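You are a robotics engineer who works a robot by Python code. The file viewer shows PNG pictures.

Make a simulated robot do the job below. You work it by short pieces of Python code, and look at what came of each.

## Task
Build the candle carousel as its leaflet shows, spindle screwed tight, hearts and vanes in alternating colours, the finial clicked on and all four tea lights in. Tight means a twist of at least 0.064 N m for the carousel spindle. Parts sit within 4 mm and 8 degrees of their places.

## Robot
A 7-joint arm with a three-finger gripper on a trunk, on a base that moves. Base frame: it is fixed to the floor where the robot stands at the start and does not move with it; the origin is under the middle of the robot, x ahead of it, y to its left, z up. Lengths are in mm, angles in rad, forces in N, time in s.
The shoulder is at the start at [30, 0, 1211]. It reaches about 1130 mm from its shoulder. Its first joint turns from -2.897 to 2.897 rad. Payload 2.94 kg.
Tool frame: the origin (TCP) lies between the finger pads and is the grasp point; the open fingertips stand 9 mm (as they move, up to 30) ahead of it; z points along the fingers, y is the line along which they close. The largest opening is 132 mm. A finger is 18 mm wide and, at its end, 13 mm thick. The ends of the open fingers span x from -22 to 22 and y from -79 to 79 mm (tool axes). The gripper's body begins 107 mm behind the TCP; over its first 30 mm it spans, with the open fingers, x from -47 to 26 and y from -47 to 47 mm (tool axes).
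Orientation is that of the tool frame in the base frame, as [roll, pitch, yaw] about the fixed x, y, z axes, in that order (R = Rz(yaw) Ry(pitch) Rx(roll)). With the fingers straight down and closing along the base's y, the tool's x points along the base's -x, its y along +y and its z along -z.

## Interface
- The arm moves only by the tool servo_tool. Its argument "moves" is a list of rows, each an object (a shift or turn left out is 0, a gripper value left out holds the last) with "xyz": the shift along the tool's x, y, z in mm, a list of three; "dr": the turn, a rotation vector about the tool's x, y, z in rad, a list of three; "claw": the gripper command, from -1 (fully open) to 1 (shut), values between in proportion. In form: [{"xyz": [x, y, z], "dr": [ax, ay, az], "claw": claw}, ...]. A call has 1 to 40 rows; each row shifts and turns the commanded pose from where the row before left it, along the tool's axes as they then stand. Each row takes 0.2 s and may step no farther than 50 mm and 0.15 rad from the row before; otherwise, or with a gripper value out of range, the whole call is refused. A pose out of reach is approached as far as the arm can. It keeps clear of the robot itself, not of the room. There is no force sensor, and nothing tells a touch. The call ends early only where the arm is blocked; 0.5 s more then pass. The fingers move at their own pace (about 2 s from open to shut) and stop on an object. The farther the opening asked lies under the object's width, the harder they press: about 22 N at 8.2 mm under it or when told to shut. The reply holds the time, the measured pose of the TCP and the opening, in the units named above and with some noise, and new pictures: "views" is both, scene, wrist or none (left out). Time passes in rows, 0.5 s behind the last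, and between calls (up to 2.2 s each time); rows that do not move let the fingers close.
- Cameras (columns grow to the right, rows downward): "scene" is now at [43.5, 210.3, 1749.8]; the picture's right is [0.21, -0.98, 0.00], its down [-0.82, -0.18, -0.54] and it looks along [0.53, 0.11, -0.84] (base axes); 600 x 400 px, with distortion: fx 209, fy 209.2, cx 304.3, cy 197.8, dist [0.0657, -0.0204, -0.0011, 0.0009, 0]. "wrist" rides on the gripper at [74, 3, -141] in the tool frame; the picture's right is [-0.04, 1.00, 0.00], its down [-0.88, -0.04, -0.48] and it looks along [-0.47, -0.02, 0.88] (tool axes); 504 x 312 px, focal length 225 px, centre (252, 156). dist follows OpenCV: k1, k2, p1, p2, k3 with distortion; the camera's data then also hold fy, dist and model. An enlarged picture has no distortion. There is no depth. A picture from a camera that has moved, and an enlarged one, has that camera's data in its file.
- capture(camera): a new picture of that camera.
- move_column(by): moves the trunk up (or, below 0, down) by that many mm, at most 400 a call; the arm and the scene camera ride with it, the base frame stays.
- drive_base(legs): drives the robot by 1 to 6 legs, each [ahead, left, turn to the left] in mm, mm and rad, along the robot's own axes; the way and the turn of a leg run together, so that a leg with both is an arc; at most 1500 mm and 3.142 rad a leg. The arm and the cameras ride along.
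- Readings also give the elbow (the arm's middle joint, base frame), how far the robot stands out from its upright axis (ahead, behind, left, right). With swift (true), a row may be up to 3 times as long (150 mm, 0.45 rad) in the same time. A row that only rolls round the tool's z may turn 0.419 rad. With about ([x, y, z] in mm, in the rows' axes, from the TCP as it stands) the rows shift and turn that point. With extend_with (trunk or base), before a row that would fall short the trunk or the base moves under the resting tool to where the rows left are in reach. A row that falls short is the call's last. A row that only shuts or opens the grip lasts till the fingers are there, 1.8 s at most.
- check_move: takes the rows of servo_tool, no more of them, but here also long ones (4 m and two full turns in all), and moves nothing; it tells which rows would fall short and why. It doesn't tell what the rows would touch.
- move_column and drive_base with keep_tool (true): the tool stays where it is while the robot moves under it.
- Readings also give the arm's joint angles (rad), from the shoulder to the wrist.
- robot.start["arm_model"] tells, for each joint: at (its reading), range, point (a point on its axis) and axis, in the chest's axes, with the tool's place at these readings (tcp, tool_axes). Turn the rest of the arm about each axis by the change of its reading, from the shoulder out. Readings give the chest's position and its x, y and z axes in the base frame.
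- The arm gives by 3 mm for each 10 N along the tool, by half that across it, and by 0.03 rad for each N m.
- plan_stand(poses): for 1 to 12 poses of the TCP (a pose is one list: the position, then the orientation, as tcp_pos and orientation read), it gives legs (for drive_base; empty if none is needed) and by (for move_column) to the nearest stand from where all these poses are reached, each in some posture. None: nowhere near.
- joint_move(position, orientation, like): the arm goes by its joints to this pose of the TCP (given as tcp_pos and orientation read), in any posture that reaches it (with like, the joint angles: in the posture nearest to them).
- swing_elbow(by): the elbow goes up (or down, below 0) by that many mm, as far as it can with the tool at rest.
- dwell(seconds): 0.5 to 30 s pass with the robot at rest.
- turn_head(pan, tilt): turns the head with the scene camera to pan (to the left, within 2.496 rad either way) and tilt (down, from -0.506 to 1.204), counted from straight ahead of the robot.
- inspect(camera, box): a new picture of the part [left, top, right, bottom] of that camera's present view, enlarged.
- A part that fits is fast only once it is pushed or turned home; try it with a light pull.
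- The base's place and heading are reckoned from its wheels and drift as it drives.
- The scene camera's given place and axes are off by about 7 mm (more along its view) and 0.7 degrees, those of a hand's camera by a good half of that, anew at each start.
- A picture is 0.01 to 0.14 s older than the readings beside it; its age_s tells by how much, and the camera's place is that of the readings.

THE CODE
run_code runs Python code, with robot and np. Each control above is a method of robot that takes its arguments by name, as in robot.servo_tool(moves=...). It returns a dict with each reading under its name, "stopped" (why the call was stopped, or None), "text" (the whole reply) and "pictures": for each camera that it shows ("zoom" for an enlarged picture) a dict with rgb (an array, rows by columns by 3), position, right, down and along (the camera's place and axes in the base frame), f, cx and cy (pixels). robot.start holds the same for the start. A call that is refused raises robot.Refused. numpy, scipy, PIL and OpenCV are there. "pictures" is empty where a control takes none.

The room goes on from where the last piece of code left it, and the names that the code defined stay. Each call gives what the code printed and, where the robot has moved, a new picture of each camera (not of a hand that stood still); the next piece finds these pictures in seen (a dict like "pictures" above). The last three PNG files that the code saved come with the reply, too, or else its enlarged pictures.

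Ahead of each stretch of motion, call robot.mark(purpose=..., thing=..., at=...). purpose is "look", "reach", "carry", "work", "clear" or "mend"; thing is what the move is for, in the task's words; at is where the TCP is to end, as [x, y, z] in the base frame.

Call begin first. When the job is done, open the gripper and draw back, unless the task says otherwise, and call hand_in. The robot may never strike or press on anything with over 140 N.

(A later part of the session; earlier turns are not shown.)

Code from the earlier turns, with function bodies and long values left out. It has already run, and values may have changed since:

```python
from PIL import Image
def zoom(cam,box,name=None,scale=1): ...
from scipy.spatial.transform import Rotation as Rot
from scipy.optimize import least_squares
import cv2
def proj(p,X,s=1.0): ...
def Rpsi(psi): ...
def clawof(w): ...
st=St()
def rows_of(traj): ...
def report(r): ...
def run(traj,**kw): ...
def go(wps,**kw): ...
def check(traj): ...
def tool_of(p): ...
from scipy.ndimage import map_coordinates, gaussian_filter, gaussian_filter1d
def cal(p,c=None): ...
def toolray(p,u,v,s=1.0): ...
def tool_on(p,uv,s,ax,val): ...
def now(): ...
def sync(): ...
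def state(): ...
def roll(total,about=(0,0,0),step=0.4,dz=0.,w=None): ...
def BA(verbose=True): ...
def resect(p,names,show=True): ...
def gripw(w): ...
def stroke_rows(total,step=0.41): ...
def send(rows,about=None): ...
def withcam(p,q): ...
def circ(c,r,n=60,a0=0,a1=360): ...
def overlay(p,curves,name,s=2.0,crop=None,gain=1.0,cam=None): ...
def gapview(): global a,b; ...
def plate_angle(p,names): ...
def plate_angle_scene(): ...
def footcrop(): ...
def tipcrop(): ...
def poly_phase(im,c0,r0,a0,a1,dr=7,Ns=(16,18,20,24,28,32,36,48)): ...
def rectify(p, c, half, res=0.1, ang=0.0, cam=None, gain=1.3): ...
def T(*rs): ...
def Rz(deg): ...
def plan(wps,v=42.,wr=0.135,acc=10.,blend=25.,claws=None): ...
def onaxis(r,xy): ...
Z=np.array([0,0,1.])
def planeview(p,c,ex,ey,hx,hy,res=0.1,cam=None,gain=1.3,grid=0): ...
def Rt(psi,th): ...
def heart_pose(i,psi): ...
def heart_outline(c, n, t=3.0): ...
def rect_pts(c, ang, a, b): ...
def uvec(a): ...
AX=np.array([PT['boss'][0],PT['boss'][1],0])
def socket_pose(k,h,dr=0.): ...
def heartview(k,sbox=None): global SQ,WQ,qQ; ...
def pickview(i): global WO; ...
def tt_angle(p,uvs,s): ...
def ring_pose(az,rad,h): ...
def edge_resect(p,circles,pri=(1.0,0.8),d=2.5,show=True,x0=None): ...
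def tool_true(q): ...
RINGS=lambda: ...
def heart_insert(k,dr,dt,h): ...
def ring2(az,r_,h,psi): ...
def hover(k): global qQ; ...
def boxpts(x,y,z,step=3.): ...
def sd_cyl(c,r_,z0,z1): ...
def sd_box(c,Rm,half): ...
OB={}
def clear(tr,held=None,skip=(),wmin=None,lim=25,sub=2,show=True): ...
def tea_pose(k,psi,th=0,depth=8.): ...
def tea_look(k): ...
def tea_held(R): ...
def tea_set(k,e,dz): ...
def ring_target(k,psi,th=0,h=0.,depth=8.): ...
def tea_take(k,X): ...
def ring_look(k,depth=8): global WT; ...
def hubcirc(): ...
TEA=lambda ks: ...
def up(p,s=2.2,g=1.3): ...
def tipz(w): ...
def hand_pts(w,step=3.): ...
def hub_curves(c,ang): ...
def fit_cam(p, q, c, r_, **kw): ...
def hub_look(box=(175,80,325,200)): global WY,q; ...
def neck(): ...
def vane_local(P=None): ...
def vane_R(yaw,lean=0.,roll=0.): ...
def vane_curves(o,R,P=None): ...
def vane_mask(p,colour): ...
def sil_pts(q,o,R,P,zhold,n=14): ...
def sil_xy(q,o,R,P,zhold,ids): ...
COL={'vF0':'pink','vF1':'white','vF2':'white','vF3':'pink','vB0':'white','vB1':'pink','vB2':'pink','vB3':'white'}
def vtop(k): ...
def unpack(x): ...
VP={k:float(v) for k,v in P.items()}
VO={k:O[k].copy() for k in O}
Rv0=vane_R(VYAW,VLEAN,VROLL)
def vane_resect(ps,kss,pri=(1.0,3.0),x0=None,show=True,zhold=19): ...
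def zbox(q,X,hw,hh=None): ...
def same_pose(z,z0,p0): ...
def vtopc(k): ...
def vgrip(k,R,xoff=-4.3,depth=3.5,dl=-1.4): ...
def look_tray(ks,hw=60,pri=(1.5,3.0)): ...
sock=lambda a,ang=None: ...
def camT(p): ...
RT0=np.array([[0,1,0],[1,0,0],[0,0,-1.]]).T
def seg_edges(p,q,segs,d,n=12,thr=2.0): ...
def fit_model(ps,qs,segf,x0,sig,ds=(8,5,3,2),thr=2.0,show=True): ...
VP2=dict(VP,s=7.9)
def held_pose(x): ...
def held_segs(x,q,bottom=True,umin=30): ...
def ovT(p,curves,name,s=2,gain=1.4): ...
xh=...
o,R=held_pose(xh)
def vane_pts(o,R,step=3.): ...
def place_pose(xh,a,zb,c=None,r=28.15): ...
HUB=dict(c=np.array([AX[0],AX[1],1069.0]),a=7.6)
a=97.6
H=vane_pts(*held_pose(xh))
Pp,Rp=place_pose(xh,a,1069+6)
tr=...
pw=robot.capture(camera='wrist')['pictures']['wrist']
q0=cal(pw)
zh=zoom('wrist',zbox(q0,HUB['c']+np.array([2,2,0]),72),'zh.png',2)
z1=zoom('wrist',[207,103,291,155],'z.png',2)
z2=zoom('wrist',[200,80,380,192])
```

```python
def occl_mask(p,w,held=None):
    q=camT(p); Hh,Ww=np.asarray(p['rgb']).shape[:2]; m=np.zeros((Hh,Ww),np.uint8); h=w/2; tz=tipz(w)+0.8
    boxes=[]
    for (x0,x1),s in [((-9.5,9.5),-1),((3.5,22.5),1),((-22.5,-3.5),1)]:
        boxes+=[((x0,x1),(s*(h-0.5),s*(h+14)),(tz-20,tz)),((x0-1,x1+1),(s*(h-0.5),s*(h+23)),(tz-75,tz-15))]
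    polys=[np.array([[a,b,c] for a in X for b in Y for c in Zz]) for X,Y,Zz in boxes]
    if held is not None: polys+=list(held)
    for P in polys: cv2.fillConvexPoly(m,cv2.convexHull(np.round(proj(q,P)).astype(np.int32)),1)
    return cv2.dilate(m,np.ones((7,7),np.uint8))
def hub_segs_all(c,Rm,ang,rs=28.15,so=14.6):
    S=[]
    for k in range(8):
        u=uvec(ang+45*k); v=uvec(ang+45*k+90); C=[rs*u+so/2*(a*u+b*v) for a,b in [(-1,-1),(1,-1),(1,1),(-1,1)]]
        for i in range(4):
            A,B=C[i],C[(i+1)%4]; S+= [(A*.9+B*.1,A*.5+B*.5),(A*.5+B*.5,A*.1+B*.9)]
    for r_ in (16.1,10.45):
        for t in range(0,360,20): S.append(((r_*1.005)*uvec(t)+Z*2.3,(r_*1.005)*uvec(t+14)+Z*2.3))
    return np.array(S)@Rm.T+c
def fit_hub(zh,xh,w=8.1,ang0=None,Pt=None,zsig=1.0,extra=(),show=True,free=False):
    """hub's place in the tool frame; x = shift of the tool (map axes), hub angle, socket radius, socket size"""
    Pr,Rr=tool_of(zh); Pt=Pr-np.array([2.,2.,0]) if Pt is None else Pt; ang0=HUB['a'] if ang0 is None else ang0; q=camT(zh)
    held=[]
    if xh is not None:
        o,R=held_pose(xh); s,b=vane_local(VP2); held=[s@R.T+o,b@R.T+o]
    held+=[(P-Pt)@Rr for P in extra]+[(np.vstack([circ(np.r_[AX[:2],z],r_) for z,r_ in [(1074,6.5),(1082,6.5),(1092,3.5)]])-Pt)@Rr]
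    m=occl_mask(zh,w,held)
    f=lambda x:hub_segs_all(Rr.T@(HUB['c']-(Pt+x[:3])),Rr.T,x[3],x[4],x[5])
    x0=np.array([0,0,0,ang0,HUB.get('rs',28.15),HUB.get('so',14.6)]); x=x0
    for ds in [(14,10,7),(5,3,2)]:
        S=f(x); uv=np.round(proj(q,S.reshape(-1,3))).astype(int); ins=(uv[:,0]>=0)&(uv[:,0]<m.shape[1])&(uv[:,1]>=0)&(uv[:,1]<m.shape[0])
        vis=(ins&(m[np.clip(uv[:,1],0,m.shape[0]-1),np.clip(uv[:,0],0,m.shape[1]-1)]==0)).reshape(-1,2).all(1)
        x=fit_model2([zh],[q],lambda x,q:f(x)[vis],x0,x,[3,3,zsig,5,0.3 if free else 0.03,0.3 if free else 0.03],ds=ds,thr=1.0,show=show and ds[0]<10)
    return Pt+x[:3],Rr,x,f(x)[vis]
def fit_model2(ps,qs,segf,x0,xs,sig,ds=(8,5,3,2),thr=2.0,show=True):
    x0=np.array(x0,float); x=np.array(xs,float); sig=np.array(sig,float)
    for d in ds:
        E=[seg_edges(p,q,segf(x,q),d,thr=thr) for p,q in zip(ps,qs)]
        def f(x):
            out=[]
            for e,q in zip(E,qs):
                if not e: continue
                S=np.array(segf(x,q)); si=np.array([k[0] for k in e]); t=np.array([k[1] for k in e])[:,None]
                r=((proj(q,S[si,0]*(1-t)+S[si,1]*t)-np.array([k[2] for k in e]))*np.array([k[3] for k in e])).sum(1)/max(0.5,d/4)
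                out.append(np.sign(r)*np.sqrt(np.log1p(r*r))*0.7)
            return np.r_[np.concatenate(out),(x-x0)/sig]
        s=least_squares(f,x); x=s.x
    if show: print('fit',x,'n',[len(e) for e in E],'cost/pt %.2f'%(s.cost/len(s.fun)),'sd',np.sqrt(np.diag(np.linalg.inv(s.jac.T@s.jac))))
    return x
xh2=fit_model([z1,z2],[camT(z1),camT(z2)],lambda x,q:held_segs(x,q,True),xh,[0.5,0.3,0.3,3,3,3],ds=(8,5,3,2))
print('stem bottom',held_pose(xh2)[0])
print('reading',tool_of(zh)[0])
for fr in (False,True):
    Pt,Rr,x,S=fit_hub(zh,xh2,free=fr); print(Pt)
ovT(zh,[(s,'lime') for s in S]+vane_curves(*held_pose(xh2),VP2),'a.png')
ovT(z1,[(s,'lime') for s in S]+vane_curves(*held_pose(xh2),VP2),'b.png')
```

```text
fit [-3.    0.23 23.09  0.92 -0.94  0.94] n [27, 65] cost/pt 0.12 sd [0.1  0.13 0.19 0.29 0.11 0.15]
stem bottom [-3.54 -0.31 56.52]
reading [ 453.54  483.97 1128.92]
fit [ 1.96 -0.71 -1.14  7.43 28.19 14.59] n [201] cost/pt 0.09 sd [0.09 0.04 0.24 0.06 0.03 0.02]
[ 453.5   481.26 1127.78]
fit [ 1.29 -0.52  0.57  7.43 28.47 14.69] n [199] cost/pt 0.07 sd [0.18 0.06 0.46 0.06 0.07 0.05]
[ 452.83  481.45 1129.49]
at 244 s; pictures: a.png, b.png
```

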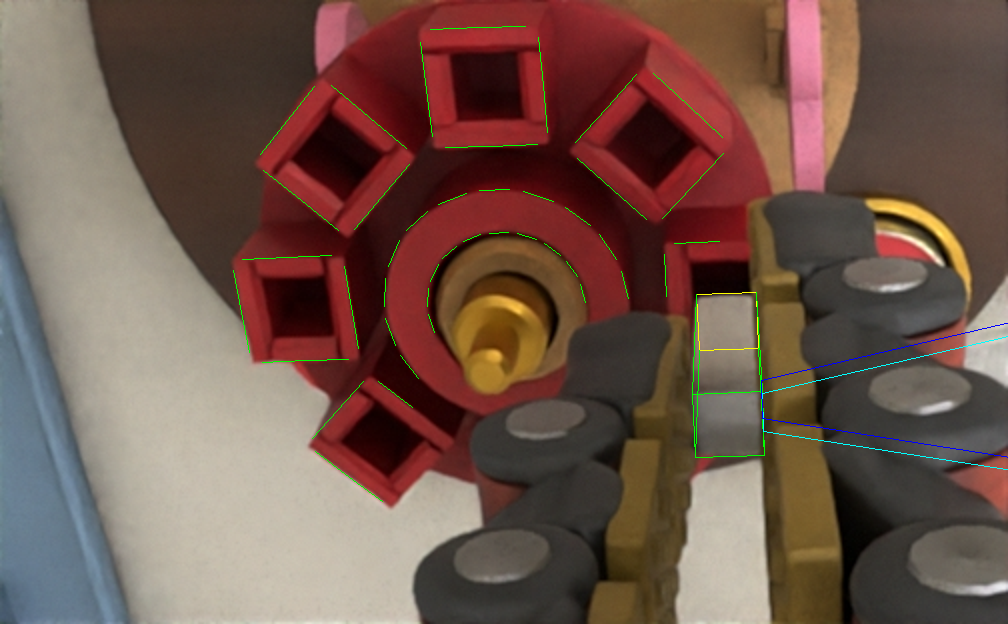

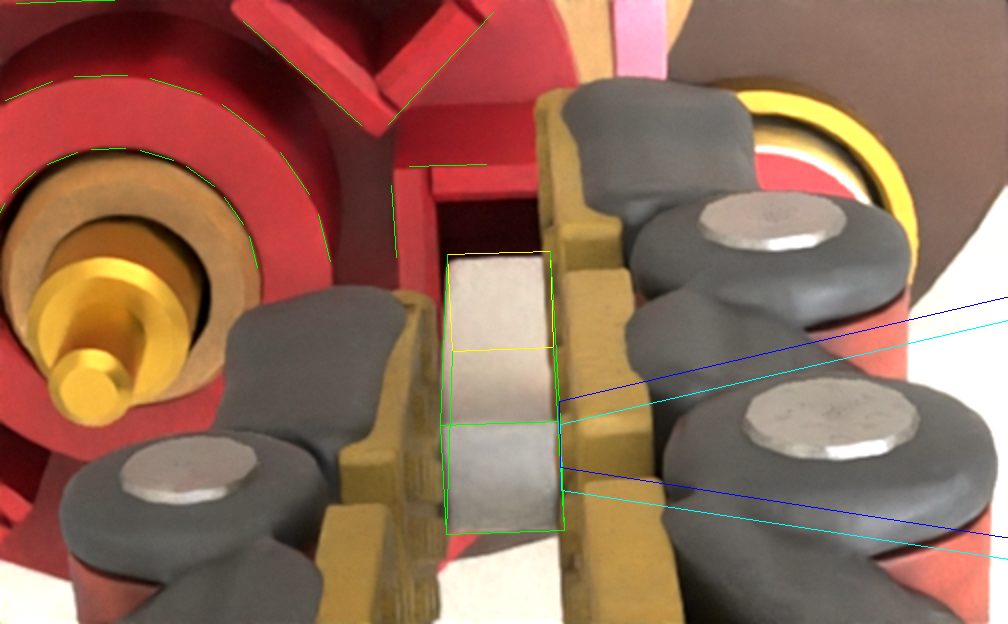

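```python
HUB['rs']=28.3; HUB['so']=14.65
xh=(xh+xh2)/2
def hub_look(xh,k,extra=(),name=None,show=True):
    pw=robot.capture(camera='wrist')['pictures']['wrist']; q0=cal(pw)
    zh=zoom('wrist',zbox(q0,HUB['c']+np.array([2,2,0]),76))
    Pt,Rr,x,S=fit_hub(zh,xh,extra=extra,zsig=0.8,show=show); o,R=held_pose(xh); b=Pt+Rr@o; a=x[3]+45*k
    tgt=HUB['c']+HUB['rs']*uvec(a); Rv=Rr@R
    print('tool',Pt,'minus cmd',Pt-st.p,'hub angle %.2f'%x[3],'| stem end - socket',b-tgt,'vane rot',np.degrees(Rot.from_matrix(Rv@Rz(a).T).as_rotvec()))
    if name: ovT(zh,[(s,'lime') for s in S]+vane_curves(o,R,VP2),name,gain=1.2)
    return Pt,Rr,a,b-tgt
Pt,Rr,a,e=hub_look(xh,2)
HUB['a']=a-90
def recentre(Pt,Rr,a,xh,zb):
    """commanded pose that brings the held stem's end to height zb over the socket, upright"""
    Pp,Rp=place_pose(xh,a,zb,r=HUB['rs']); return st.p+(Pp-Pt),Rp@Rr.T@st.R
Pc,Rc=recentre(Pt,Rr,a,xh,1069.6)
print(Pc-st.p)
tr=plan([(Pc+Z*1.2,Rc,0,3),(Pc,Rc,0,2)],acc=2,blend=1); print(len(tr)); run(tr)
Pt,Rr,a,e=hub_look(xh,2,name='a.png')
z1=zoom('wrist',[207,103,291,155],'z.png',2)
```

```text
fit [ 1.63 -0.62 -0.31  7.41 28.32 14.64] n [191] cost/pt 0.08 sd [0.09 0.04 0.25 0.06 0.03 0.02]
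tool [ 453.17  481.35 1128.61] minus cmd [ 1.68  0.96 -2.91] hub angle 7.41 | stem end - socket [2.22 1.01 3.11] vane rot [ 0.16 -0.79 -0.1 ]
[-1.44 -0.86 -2.46]
4
t 245.1 tcp [ 451.4  483.  1127.5] err [ 1.35  3.48 -1.56] rot err(deg) [ 0.07 -0.24 -0.41] psi 188.2 w 8.1 J [-0.71 -0.06  0.61  1.63  0.02  0.96  0.55] stopped None
fit [ 1.07 -0.56 -0.5   7.53 28.32 14.65] n [176] cost/pt 0.07 sd [0.1  0.05 0.26 0.06 0.03 0.02]
tool [ 450.89  480.48 1127.41] minus cmd [ 0.84  0.95 -1.65] hub angle 7.53 | stem end - socket [-0.9  -0.13  1.86] vane rot [-0.13  0.11 -0.14]
at 245 s; pictures: scene, wrist, a.png, z.png
```

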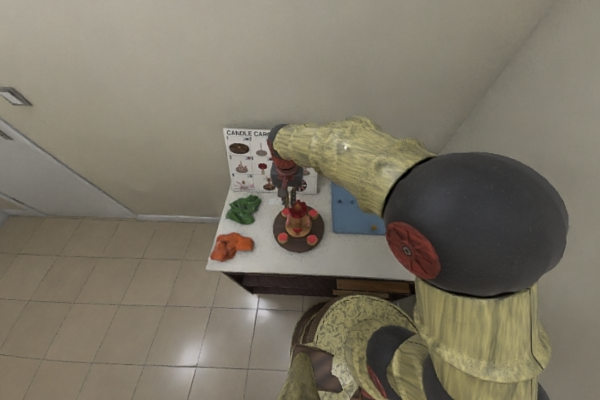

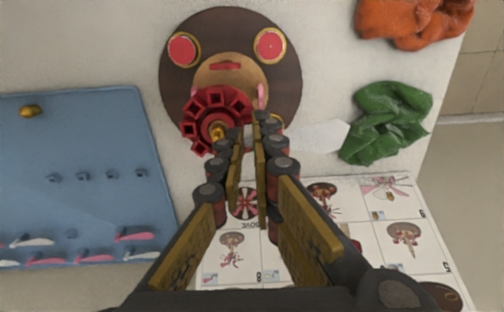

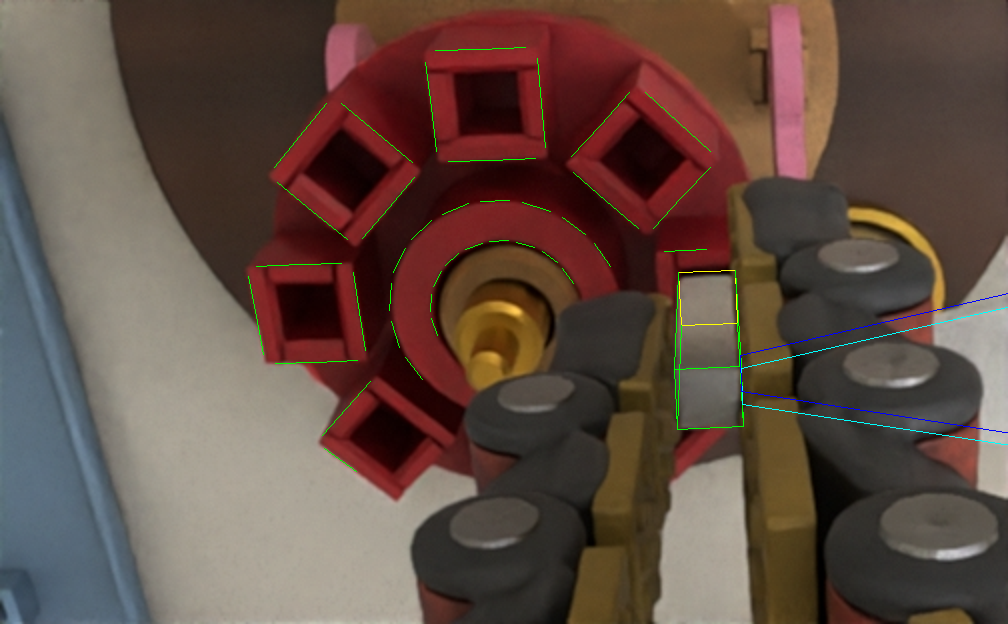

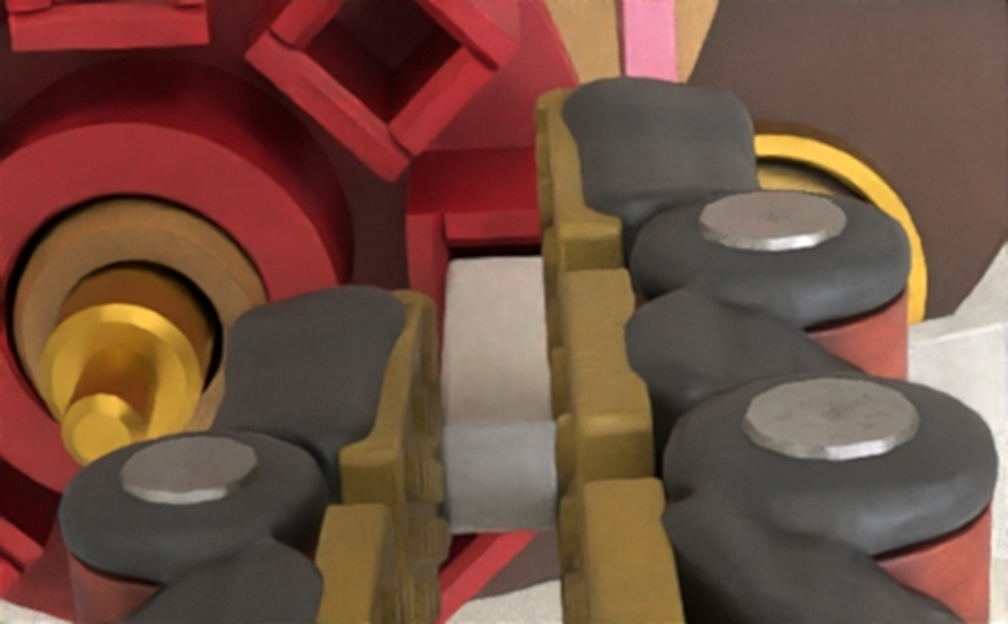

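```python
robot.mark(purpose='carry',thing='white vane',at=[float(v) for v in Pt-Z*17.5])
d=np.array([0.6,0.1,0])
tr=plan([(st.p+d-Z*1.5,st.R,0,2),(st.p+d-Z*6,st.R,0,2),(st.p+d-Z*17.6,st.R,0,4)],acc=2,blend=0.7); print(len(tr)); run(tr)
Pt,Rr,a,e=hub_look(xh,2,name='a.png')
z1=zoom('wrist',[207,103,291,155],'z.png',2); z2=zoom('wrist',[200,80,380,192],'z2.png',2)
xh3=fit_model([z1,z2],[camT(z1),camT(z2)],lambda x,q:held_segs(x,q,False),xh,[0.5,0.3,0.5,3,3,3],ds=(8,5,3,2)); print(xh)
```

```text
8
t 247.0 tcp [ 451.8  481.5 1110.1] err [ 1.15  1.88 -1.36] rot err(deg) [ 0.07 -0.24 -0.41] psi 188.2 w 8.1 J [-0.7  -0.04  0.63  1.64  0.02  0.92  0.55] stopped None
fit [ 0.17  0.14  0.88  7.41 28.31 14.65] n [178] cost/pt 0.07 sd [0.09 0.04 0.23 0.06 0.03 0.02]
tool [ 451.43  480.38 1109.88] minus cmd [ 0.78  0.75 -1.58] hub angle 7.41 | stem end - socket [ -0.36  -0.17 -15.67] vane rot [-0.05  0.06 -0.09]
fit [-2.93  0.18 23.16  0.67 -0.06  1.09] n [20, 57] cost/pt 0.06 sd [0.13 0.1  0.28 0.3  0.21 0.16]
[-2.94  0.17 23.1   0.85 -0.39  0.95]
at 247 s; pictures: scene, wrist, a.png, z.png, z2.png
```

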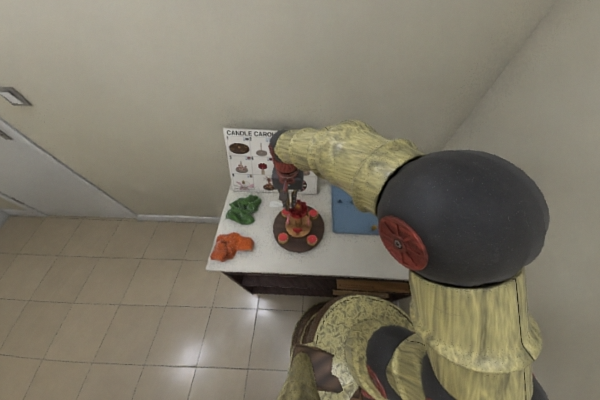

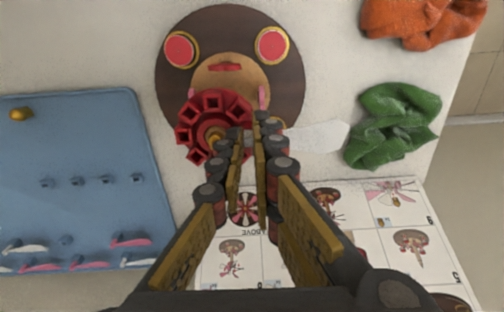

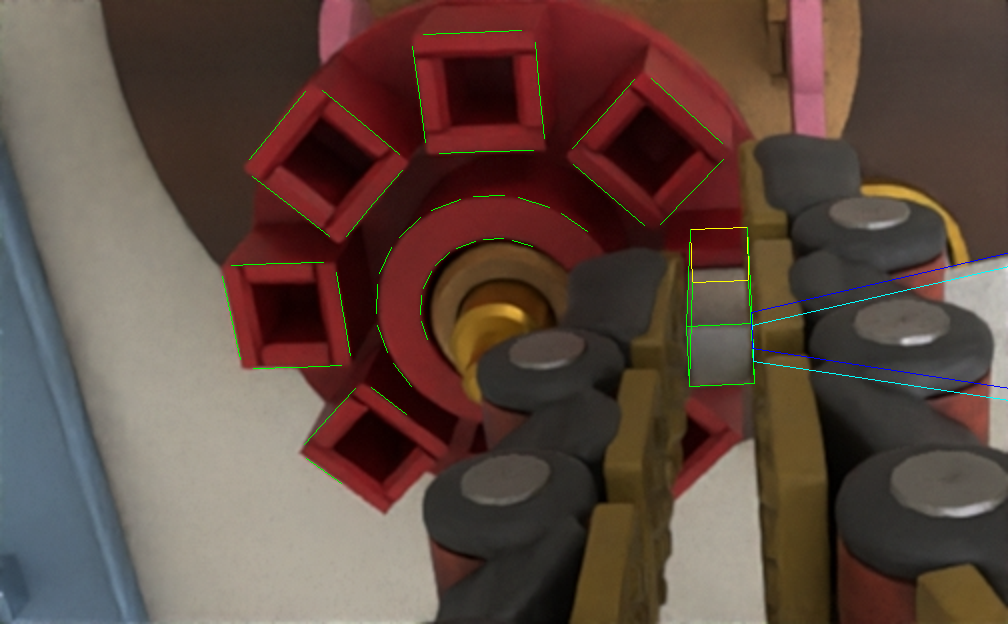

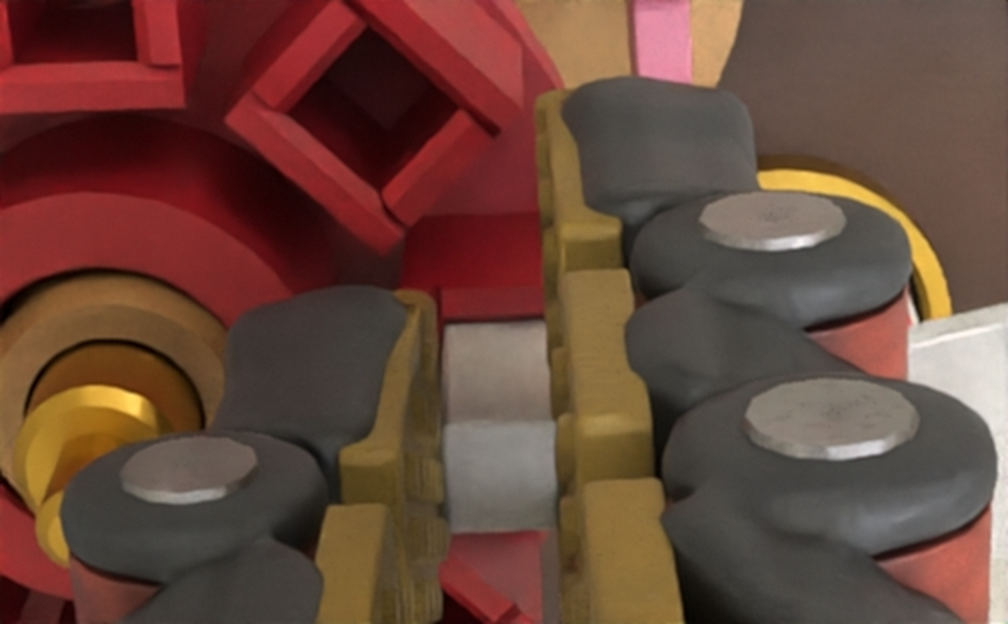

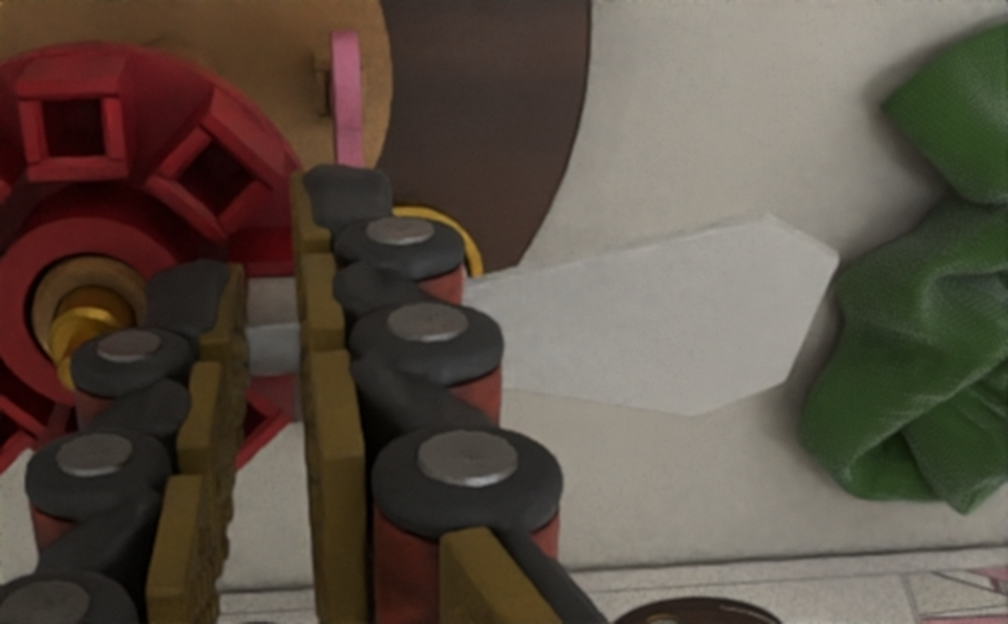

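```python
robot.mark(purpose='work',thing='white vane',at=[float(v) for v in Pt-Z*2.2])
go([(st.p-Z*2.2,st.R,0,1.2)],acc=2)
Pt,Rr,a,e=hub_look(xh,2,name='a.png')
z1=zoom('wrist',[207,103,291,155],'z.png',2); z2=zoom('wrist',[200,80,380,192],'z2.png',2)
xh4=fit_model([z1,z2],[camT(z1),camT(z2)],lambda x,q:held_segs(x,q,False),xh3,[0.3,0.3,1.0,3,3,3],ds=(8,5,3,2)); print(xh3)
```

```text
t 247.8 tcp [ 450.1  483.  1109.7] err [-0.55  3.38  0.44] rot err(deg) [ 0.07 -0.24 -0.41] psi 188.2 w 8.1 J [-0.71 -0.04  0.63  1.64  0.02  0.92  0.55] stopped None
fit [ 1.47 -1.89 -2.34  8.42 28.33 14.64] n [175] cost/pt 0.17 sd [0.1  0.05 0.27 0.07 0.03 0.03]
tool [ 451.83  479.93 1106.05] minus cmd [ 1.19  0.31 -3.21] hub angle 8.42 | stem end - socket [  0.62  -0.62 -19.49] vane rot [-0.13 -0.03 -1.04]
fit [-2.94  0.2  23.2   0.74 -0.22  1.1 ] n [20, 56] cost/pt 0.06 sd [0.14 0.1  0.3  0.32 0.21 0.17]
[-2.93  0.18 23.16  0.67 -0.06  1.09]
at 248 s; pictures: scene, wrist, a.png, z.png, z2.png
```

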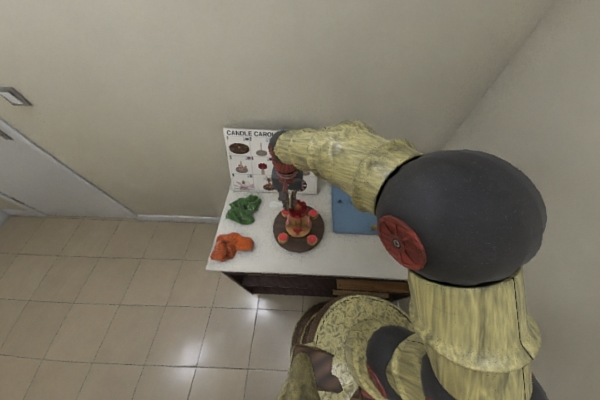

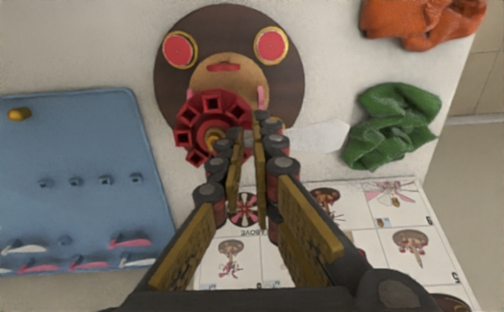

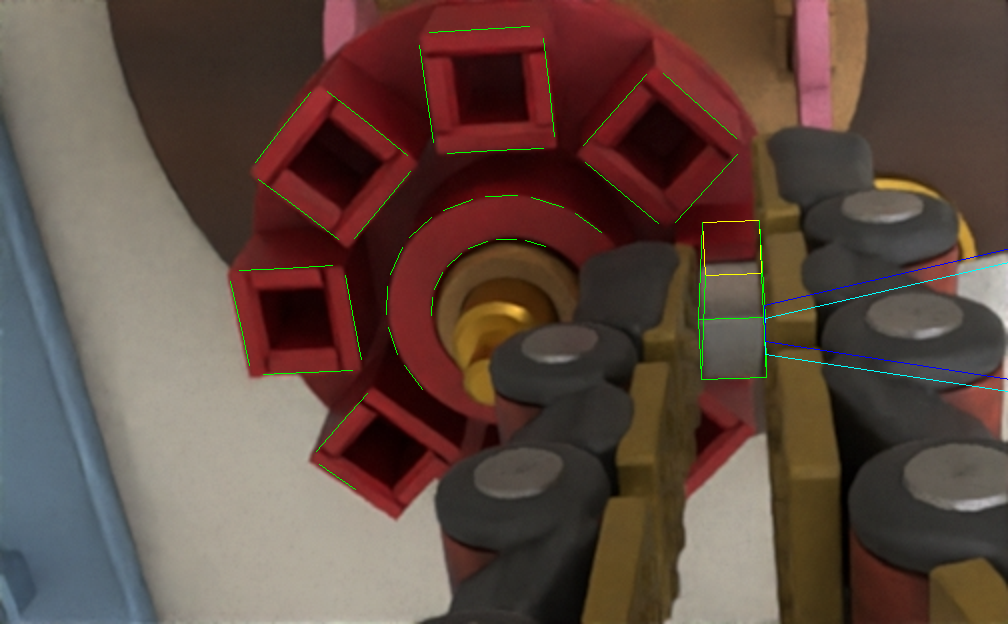

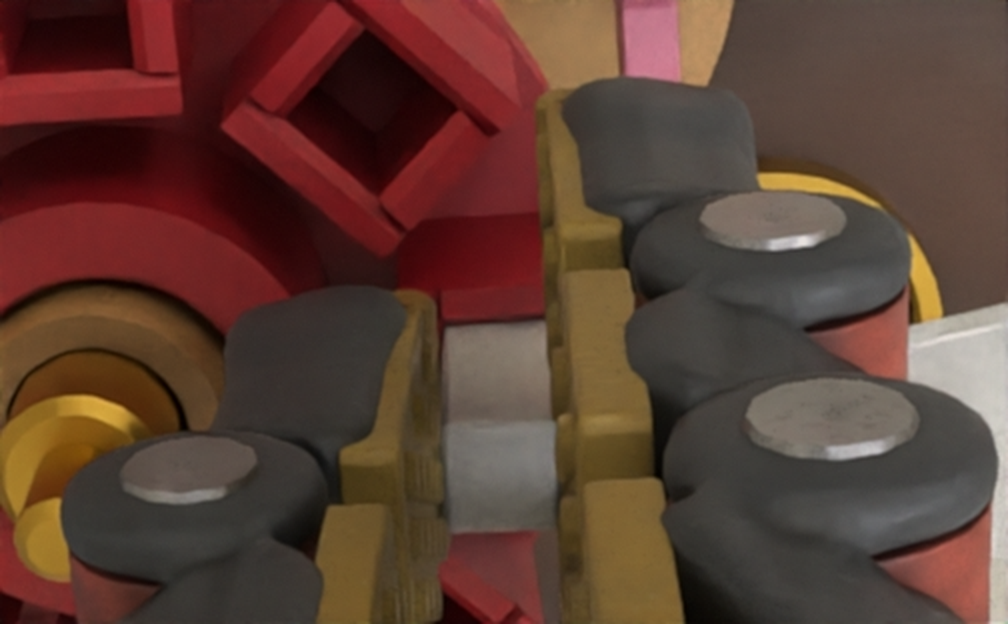

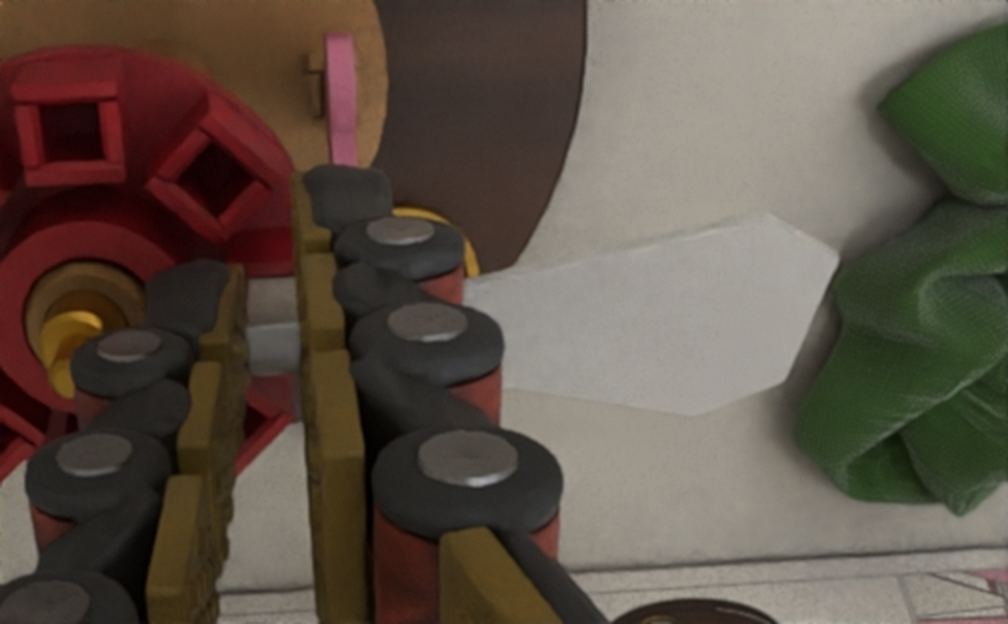

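```python
def sd_pts(P):
    from scipy.spatial import cKDTree
    T=cKDTree(P); lo,hi=P.min(0),P.max(0)
    def f(X):
        d=np.linalg.norm(np.maximum(np.maximum(lo-X,X-hi),0),axis=1); m=d<30
        if m.any(): d[m]=T.query(X[m])[0]
        return d
    return f
def placed_pose(a,lean=2.0): return np.r_[AX[:2],1053.0]+28.3*uvec(a),vane_R(a,lean)
PLACED={}
def add_placed(k):
    PLACED[k]=True; OB['pv%d'%k]=sd_pts(vane_pts(*placed_pose(HUB['a']+45*k),step=2.))
def let_go(up,w=15):
    send([{'xyz':[float(v) for v in st.R.T@(Z*up)],'claw':clawof(w)},{'claw':clawof(w)}]); st.w=w
robot.mark(purpose='clear',thing='white vane',at=[float(v) for v in st.p+Z*40])
RV=Rpsi(189.4)
let_go(1.9)
z1=zoom('wrist',[207,103,291,155],'z.png',2); z2=zoom('wrist',[200,80,380,192],'z2.png',2)
xh5=fit_model([z1,z2],[camT(z1),camT(z2)],lambda x,q:held_segs(x,q,False),xh3,[1,1,1.0,3,4,3],ds=(14,8,5,3,2))
Pt,Rr,a,e=hub_look(xh5,2,name='a.png')
```

```text
t 248.8 tcp [ 451.5  482.7 1109.6] err [ 0.85  3.08 -1.56] rot err(deg) [ 0.07 -0.24 -0.41] psi 188.2 w 15.3 J [-0.71 -0.04  0.63  1.64  0.02  0.92  0.55] stopped None
fit [-2.6   1.74 23.52  4.28 -0.3  -0.07] n [19, 56] cost/pt 0.12 sd [0.2  0.12 0.43 0.39 0.24 0.2 ]
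fit [ 1.44  0.04 -1.76  8.58 28.33 14.64] n [176] cost/pt 0.09 sd [0.09 0.04 0.24 0.06 0.03 0.02]
tool [ 451.27  480.38 1108.71] minus cmd [ 0.62  0.75 -2.45] hub angle 8.58 | stem end - socket [ -0.29  -0.61 -17.18] vane rot [-3.5  -0.35 -0.21]
at 249 s; pictures: scene, wrist, z.png, z2.png, a.png
```

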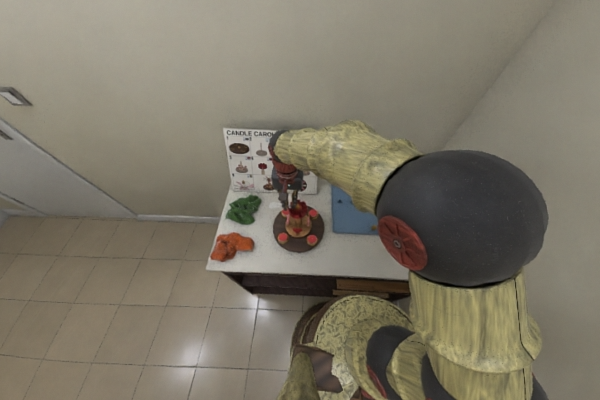

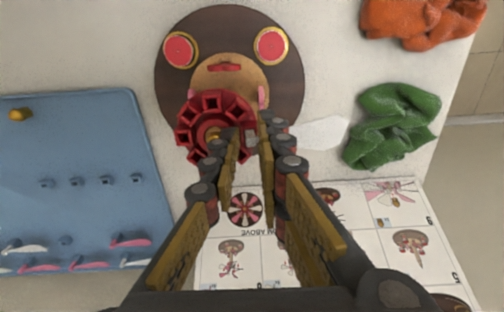

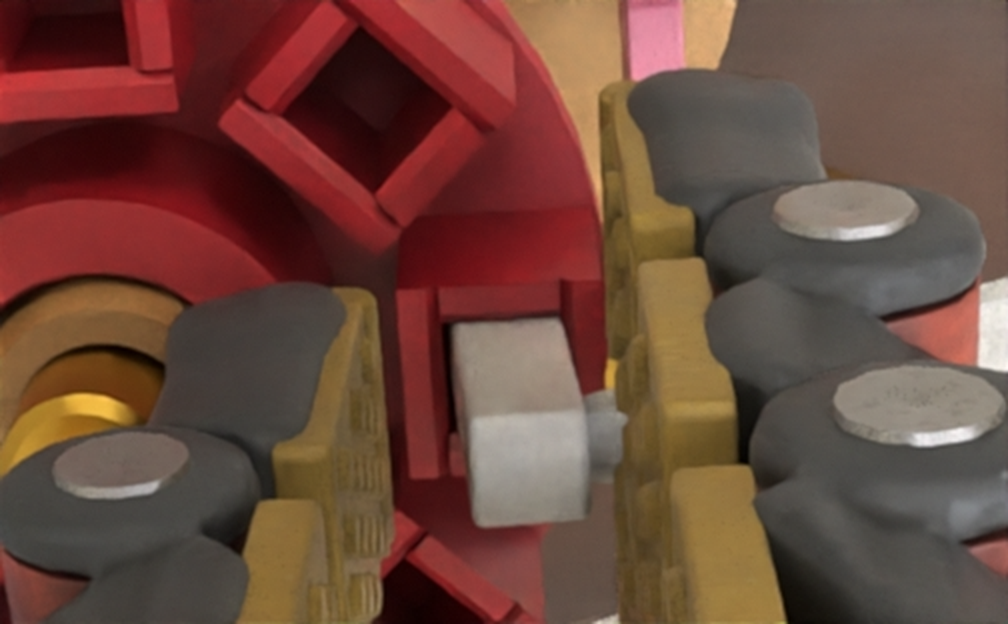

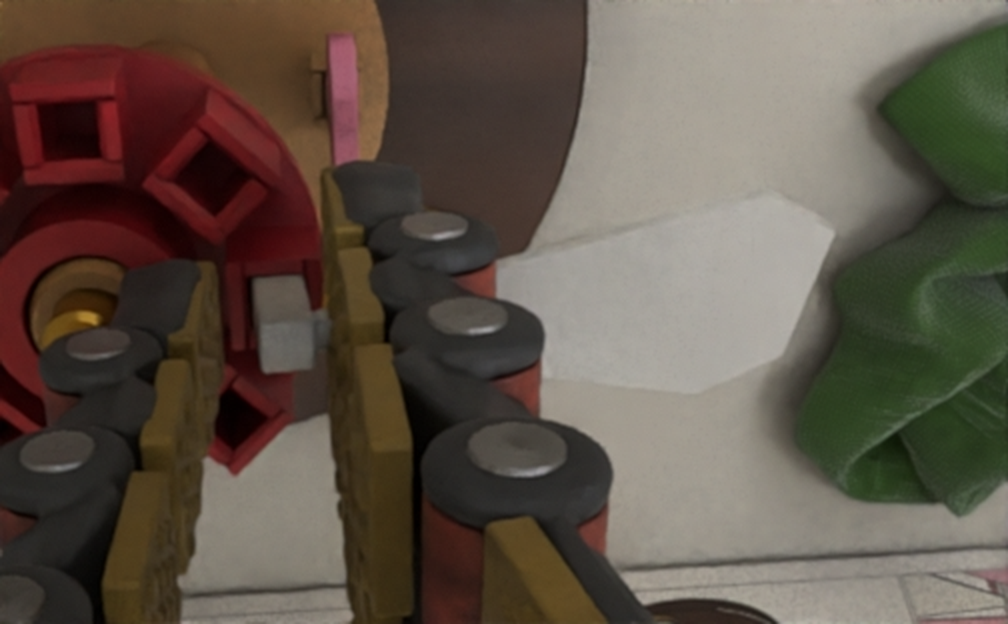

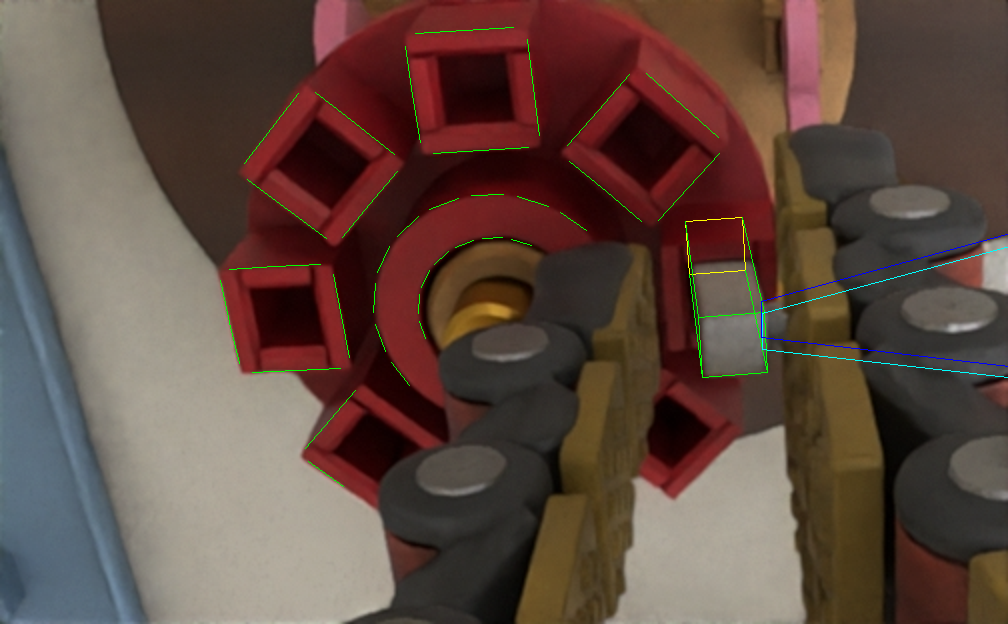

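```python
HUB['a']=8.5; add_placed(2)
OFFT=np.array([0.7,-0.3,0.1])   # true minus commanded at the tray
def to_tray(k,R,lift=40,mid=None,hov=8):
    G=vgrip(k,R,dl=-1.1); Gc=G-OFFT
    robot.mark(purpose='reach',thing=COL[k]+' vane',at=[float(v) for v in G])
    top=st.p+Z*lift; m=top[:2]+(Gc[:2]-top[:2])*0.4
    return plan([(top,st.R,15,20),(np.r_[m,top[2]+5],None if mid is None else mid,15),(Gc+Z*60,R,15),(Gc+Z*hov,R,15,16)],blend=[22,90,35],acc=10),G
def slerpR(A,B,t): return A@Rot.from_rotvec(Rot.from_matrix(A.T@B).as_rotvec()*t).as_matrix()
tr,G=to_tray('vF2',RV,mid=slerpR(st.R,RV,0.5))
c=clear(tr); print(check(tr)['text'])
```

```text
rows 26 clearance {'pv2': (1.6, 0), 'vF2': (3.7, 25), 'tube': (3.9, 0), 'hubp': (15.0, 0), 'vF3': (15.1, 25)}
every row is in reach
every row is in reach
at 249 s; pictures: scene, wrist
```

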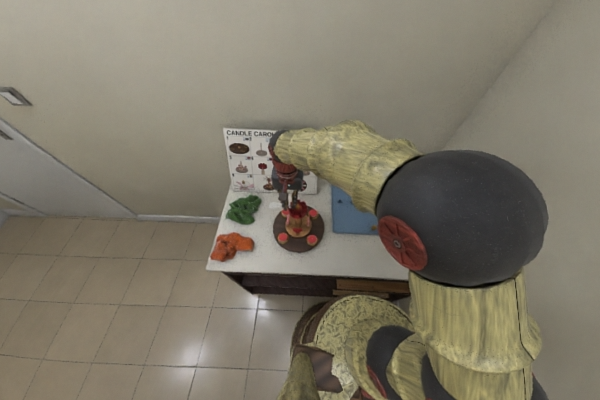

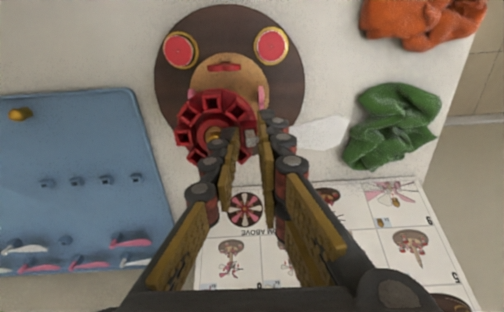

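```python
run(tr)
def visible_ks(k):
    return [j for j in VO if j in OB and j!=k]
pw,q,P_,R_=look_tray(['vF3','vB3','vB1','vB0','vF0'])
print('stem top in tool',R_.T@(vtopc('vF2')-P_))
z1=zoom('wrist',[207,103,291,155]); overlay(z1,vane_curves(VO['vF2'],Rv0,VP2),'a.png',s=2,cam=q,gain=1.3)
zs=zoom('scene',[255,185,345,250],'s.png',2)
```

```text
t 255.2 tcp [830.1  -2.1 950.3] err [ 1.67  1.53 -0.3 ] rot err(deg) [-0.22  0.08 -0.14] psi 189.3 w 15.3 J [ 0.19  0.83  0.4   0.86 -0.    1.04 -0.36] stopped None
vane resect [-2.98 -0.89 -1.93 -1.74 -2.5   0.31] cost/pt 0.40 478
tool [828.92  -2.72 949.97] minus cmd [ 0.49  0.91 -0.63] rot [-0.22 -0.15 -0.05]
stem top in tool [-4.25  0.01 30.35]
at 255 s; pictures: scene, wrist, a.png, s.png
```

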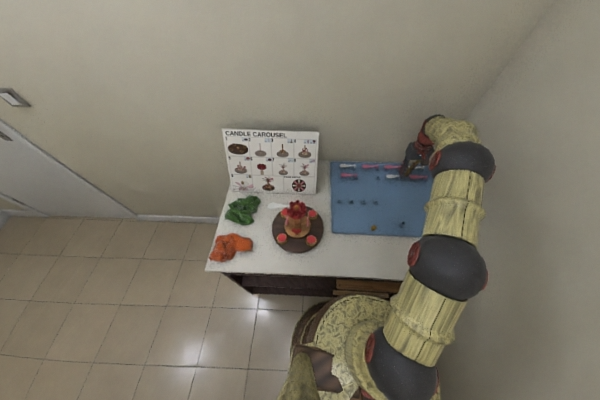

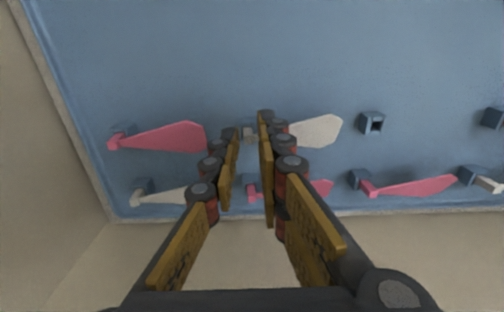

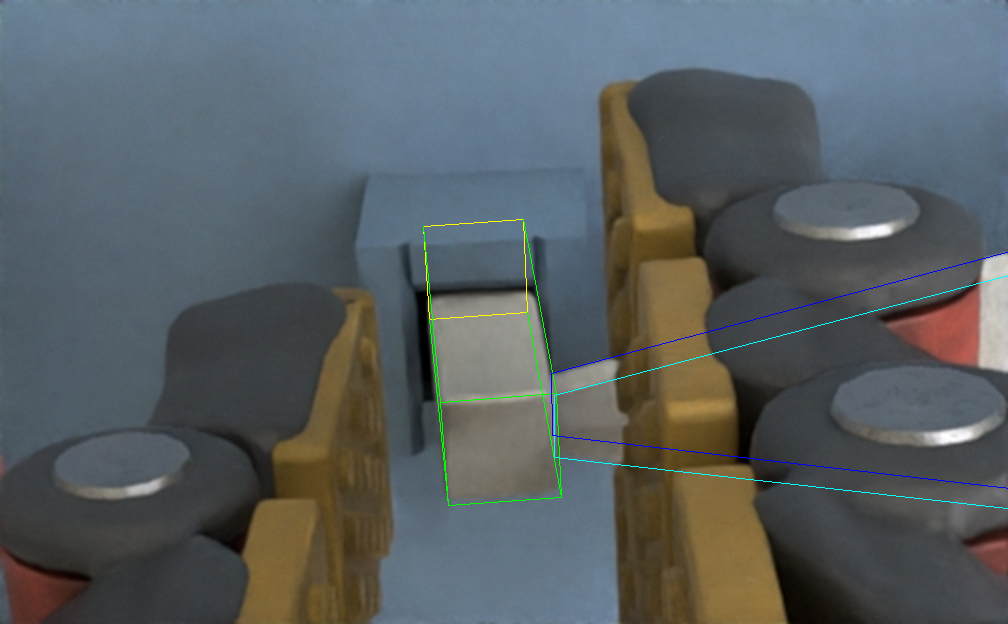

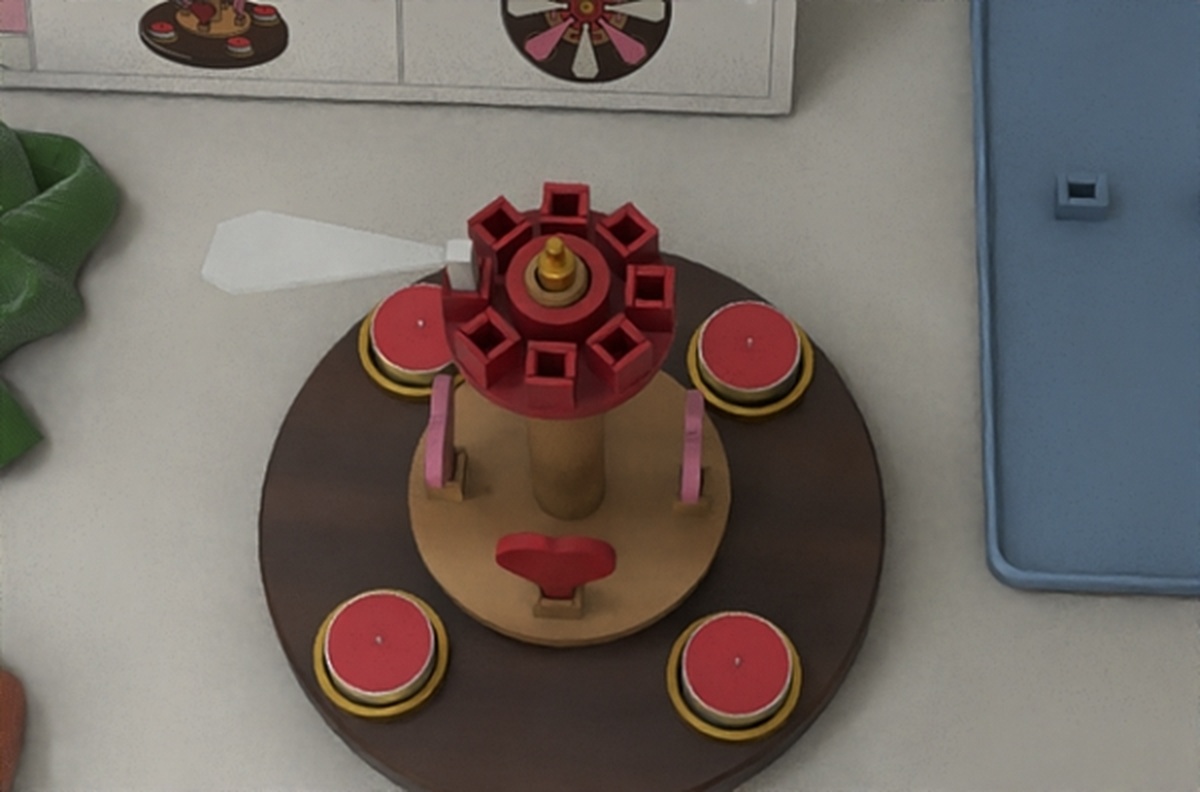

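```python
def grip_vane(k,P_,R_,want=(-4.3,1.2,23.2)):
    cur=R_.T@(vtopc(k)-P_); d=R_@(cur-np.array(want)); print('shift',d)
    dl=d.copy(); dl[2]=d[2]*0.5
    tr=plan([(st.p+dl,st.R,15,4),(st.p+d,st.R,15,3)],acc=3,blend=2)
    rows=rows_of(tr)+[{'claw':1.0}]
    r=robot.servo_tool(moves=rows); st.p=tr[-1][0].copy(); st.w=0; st.last=r; report(r)
def held_look(x0,sig=(1,0.3,0.5,3,3,3),bottom=False,name='a.png'):
    z1=zoom('wrist',[207,103,291,155]); z2=zoom('wrist',[200,80,380,192])
    x=fit_model([z1,z2],[camT(z1),camT(z2)],lambda x,q:held_segs(x,q,bottom),x0,sig,ds=(14,10,7,5,3,2))
    o,R=held_pose(x); print('stem bottom',o)
    ovT(z1,vane_curves(o,R,VP2),'_1.png',gain=1.3); ovT(z2,vane_curves(o,R,VP2),'_2.png',gain=1.3)
    A,B=Image.open('_1.png'),Image.open('_2.png'); im=Image.new('RGB',(1400,624)); im.paste(A.crop((300,0,700,624)),(0,0)); im.paste(B,(400,0)); im.save(name)
    return x
grip_vane('vF2',P_,R_)
xh=held_look([-4,0.1,23.2,0.7,0,0.9])
```

```text
shift [ 0.16 -1.21 -7.14]
t 257.0 tcp [828.9  -2.9 944. ] err [0.31 1.94 0.54] rot err(deg) [-0.12  0.15 -0.14] psi 189.3 w 8.0 J [ 0.2   0.84  0.4   0.86 -0.    1.03 -0.36] stopped None
fit [-3.94  0.24 23.6   1.4   1.21  0.54] n [16, 61] cost/pt 0.06 sd [0.15 0.1  0.3  0.31 0.2  0.17]
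stem bottom [-3.23 -0.57 57.01]
at 257 s; pictures: scene, wrist, _1.png, _2.png, a.png
```

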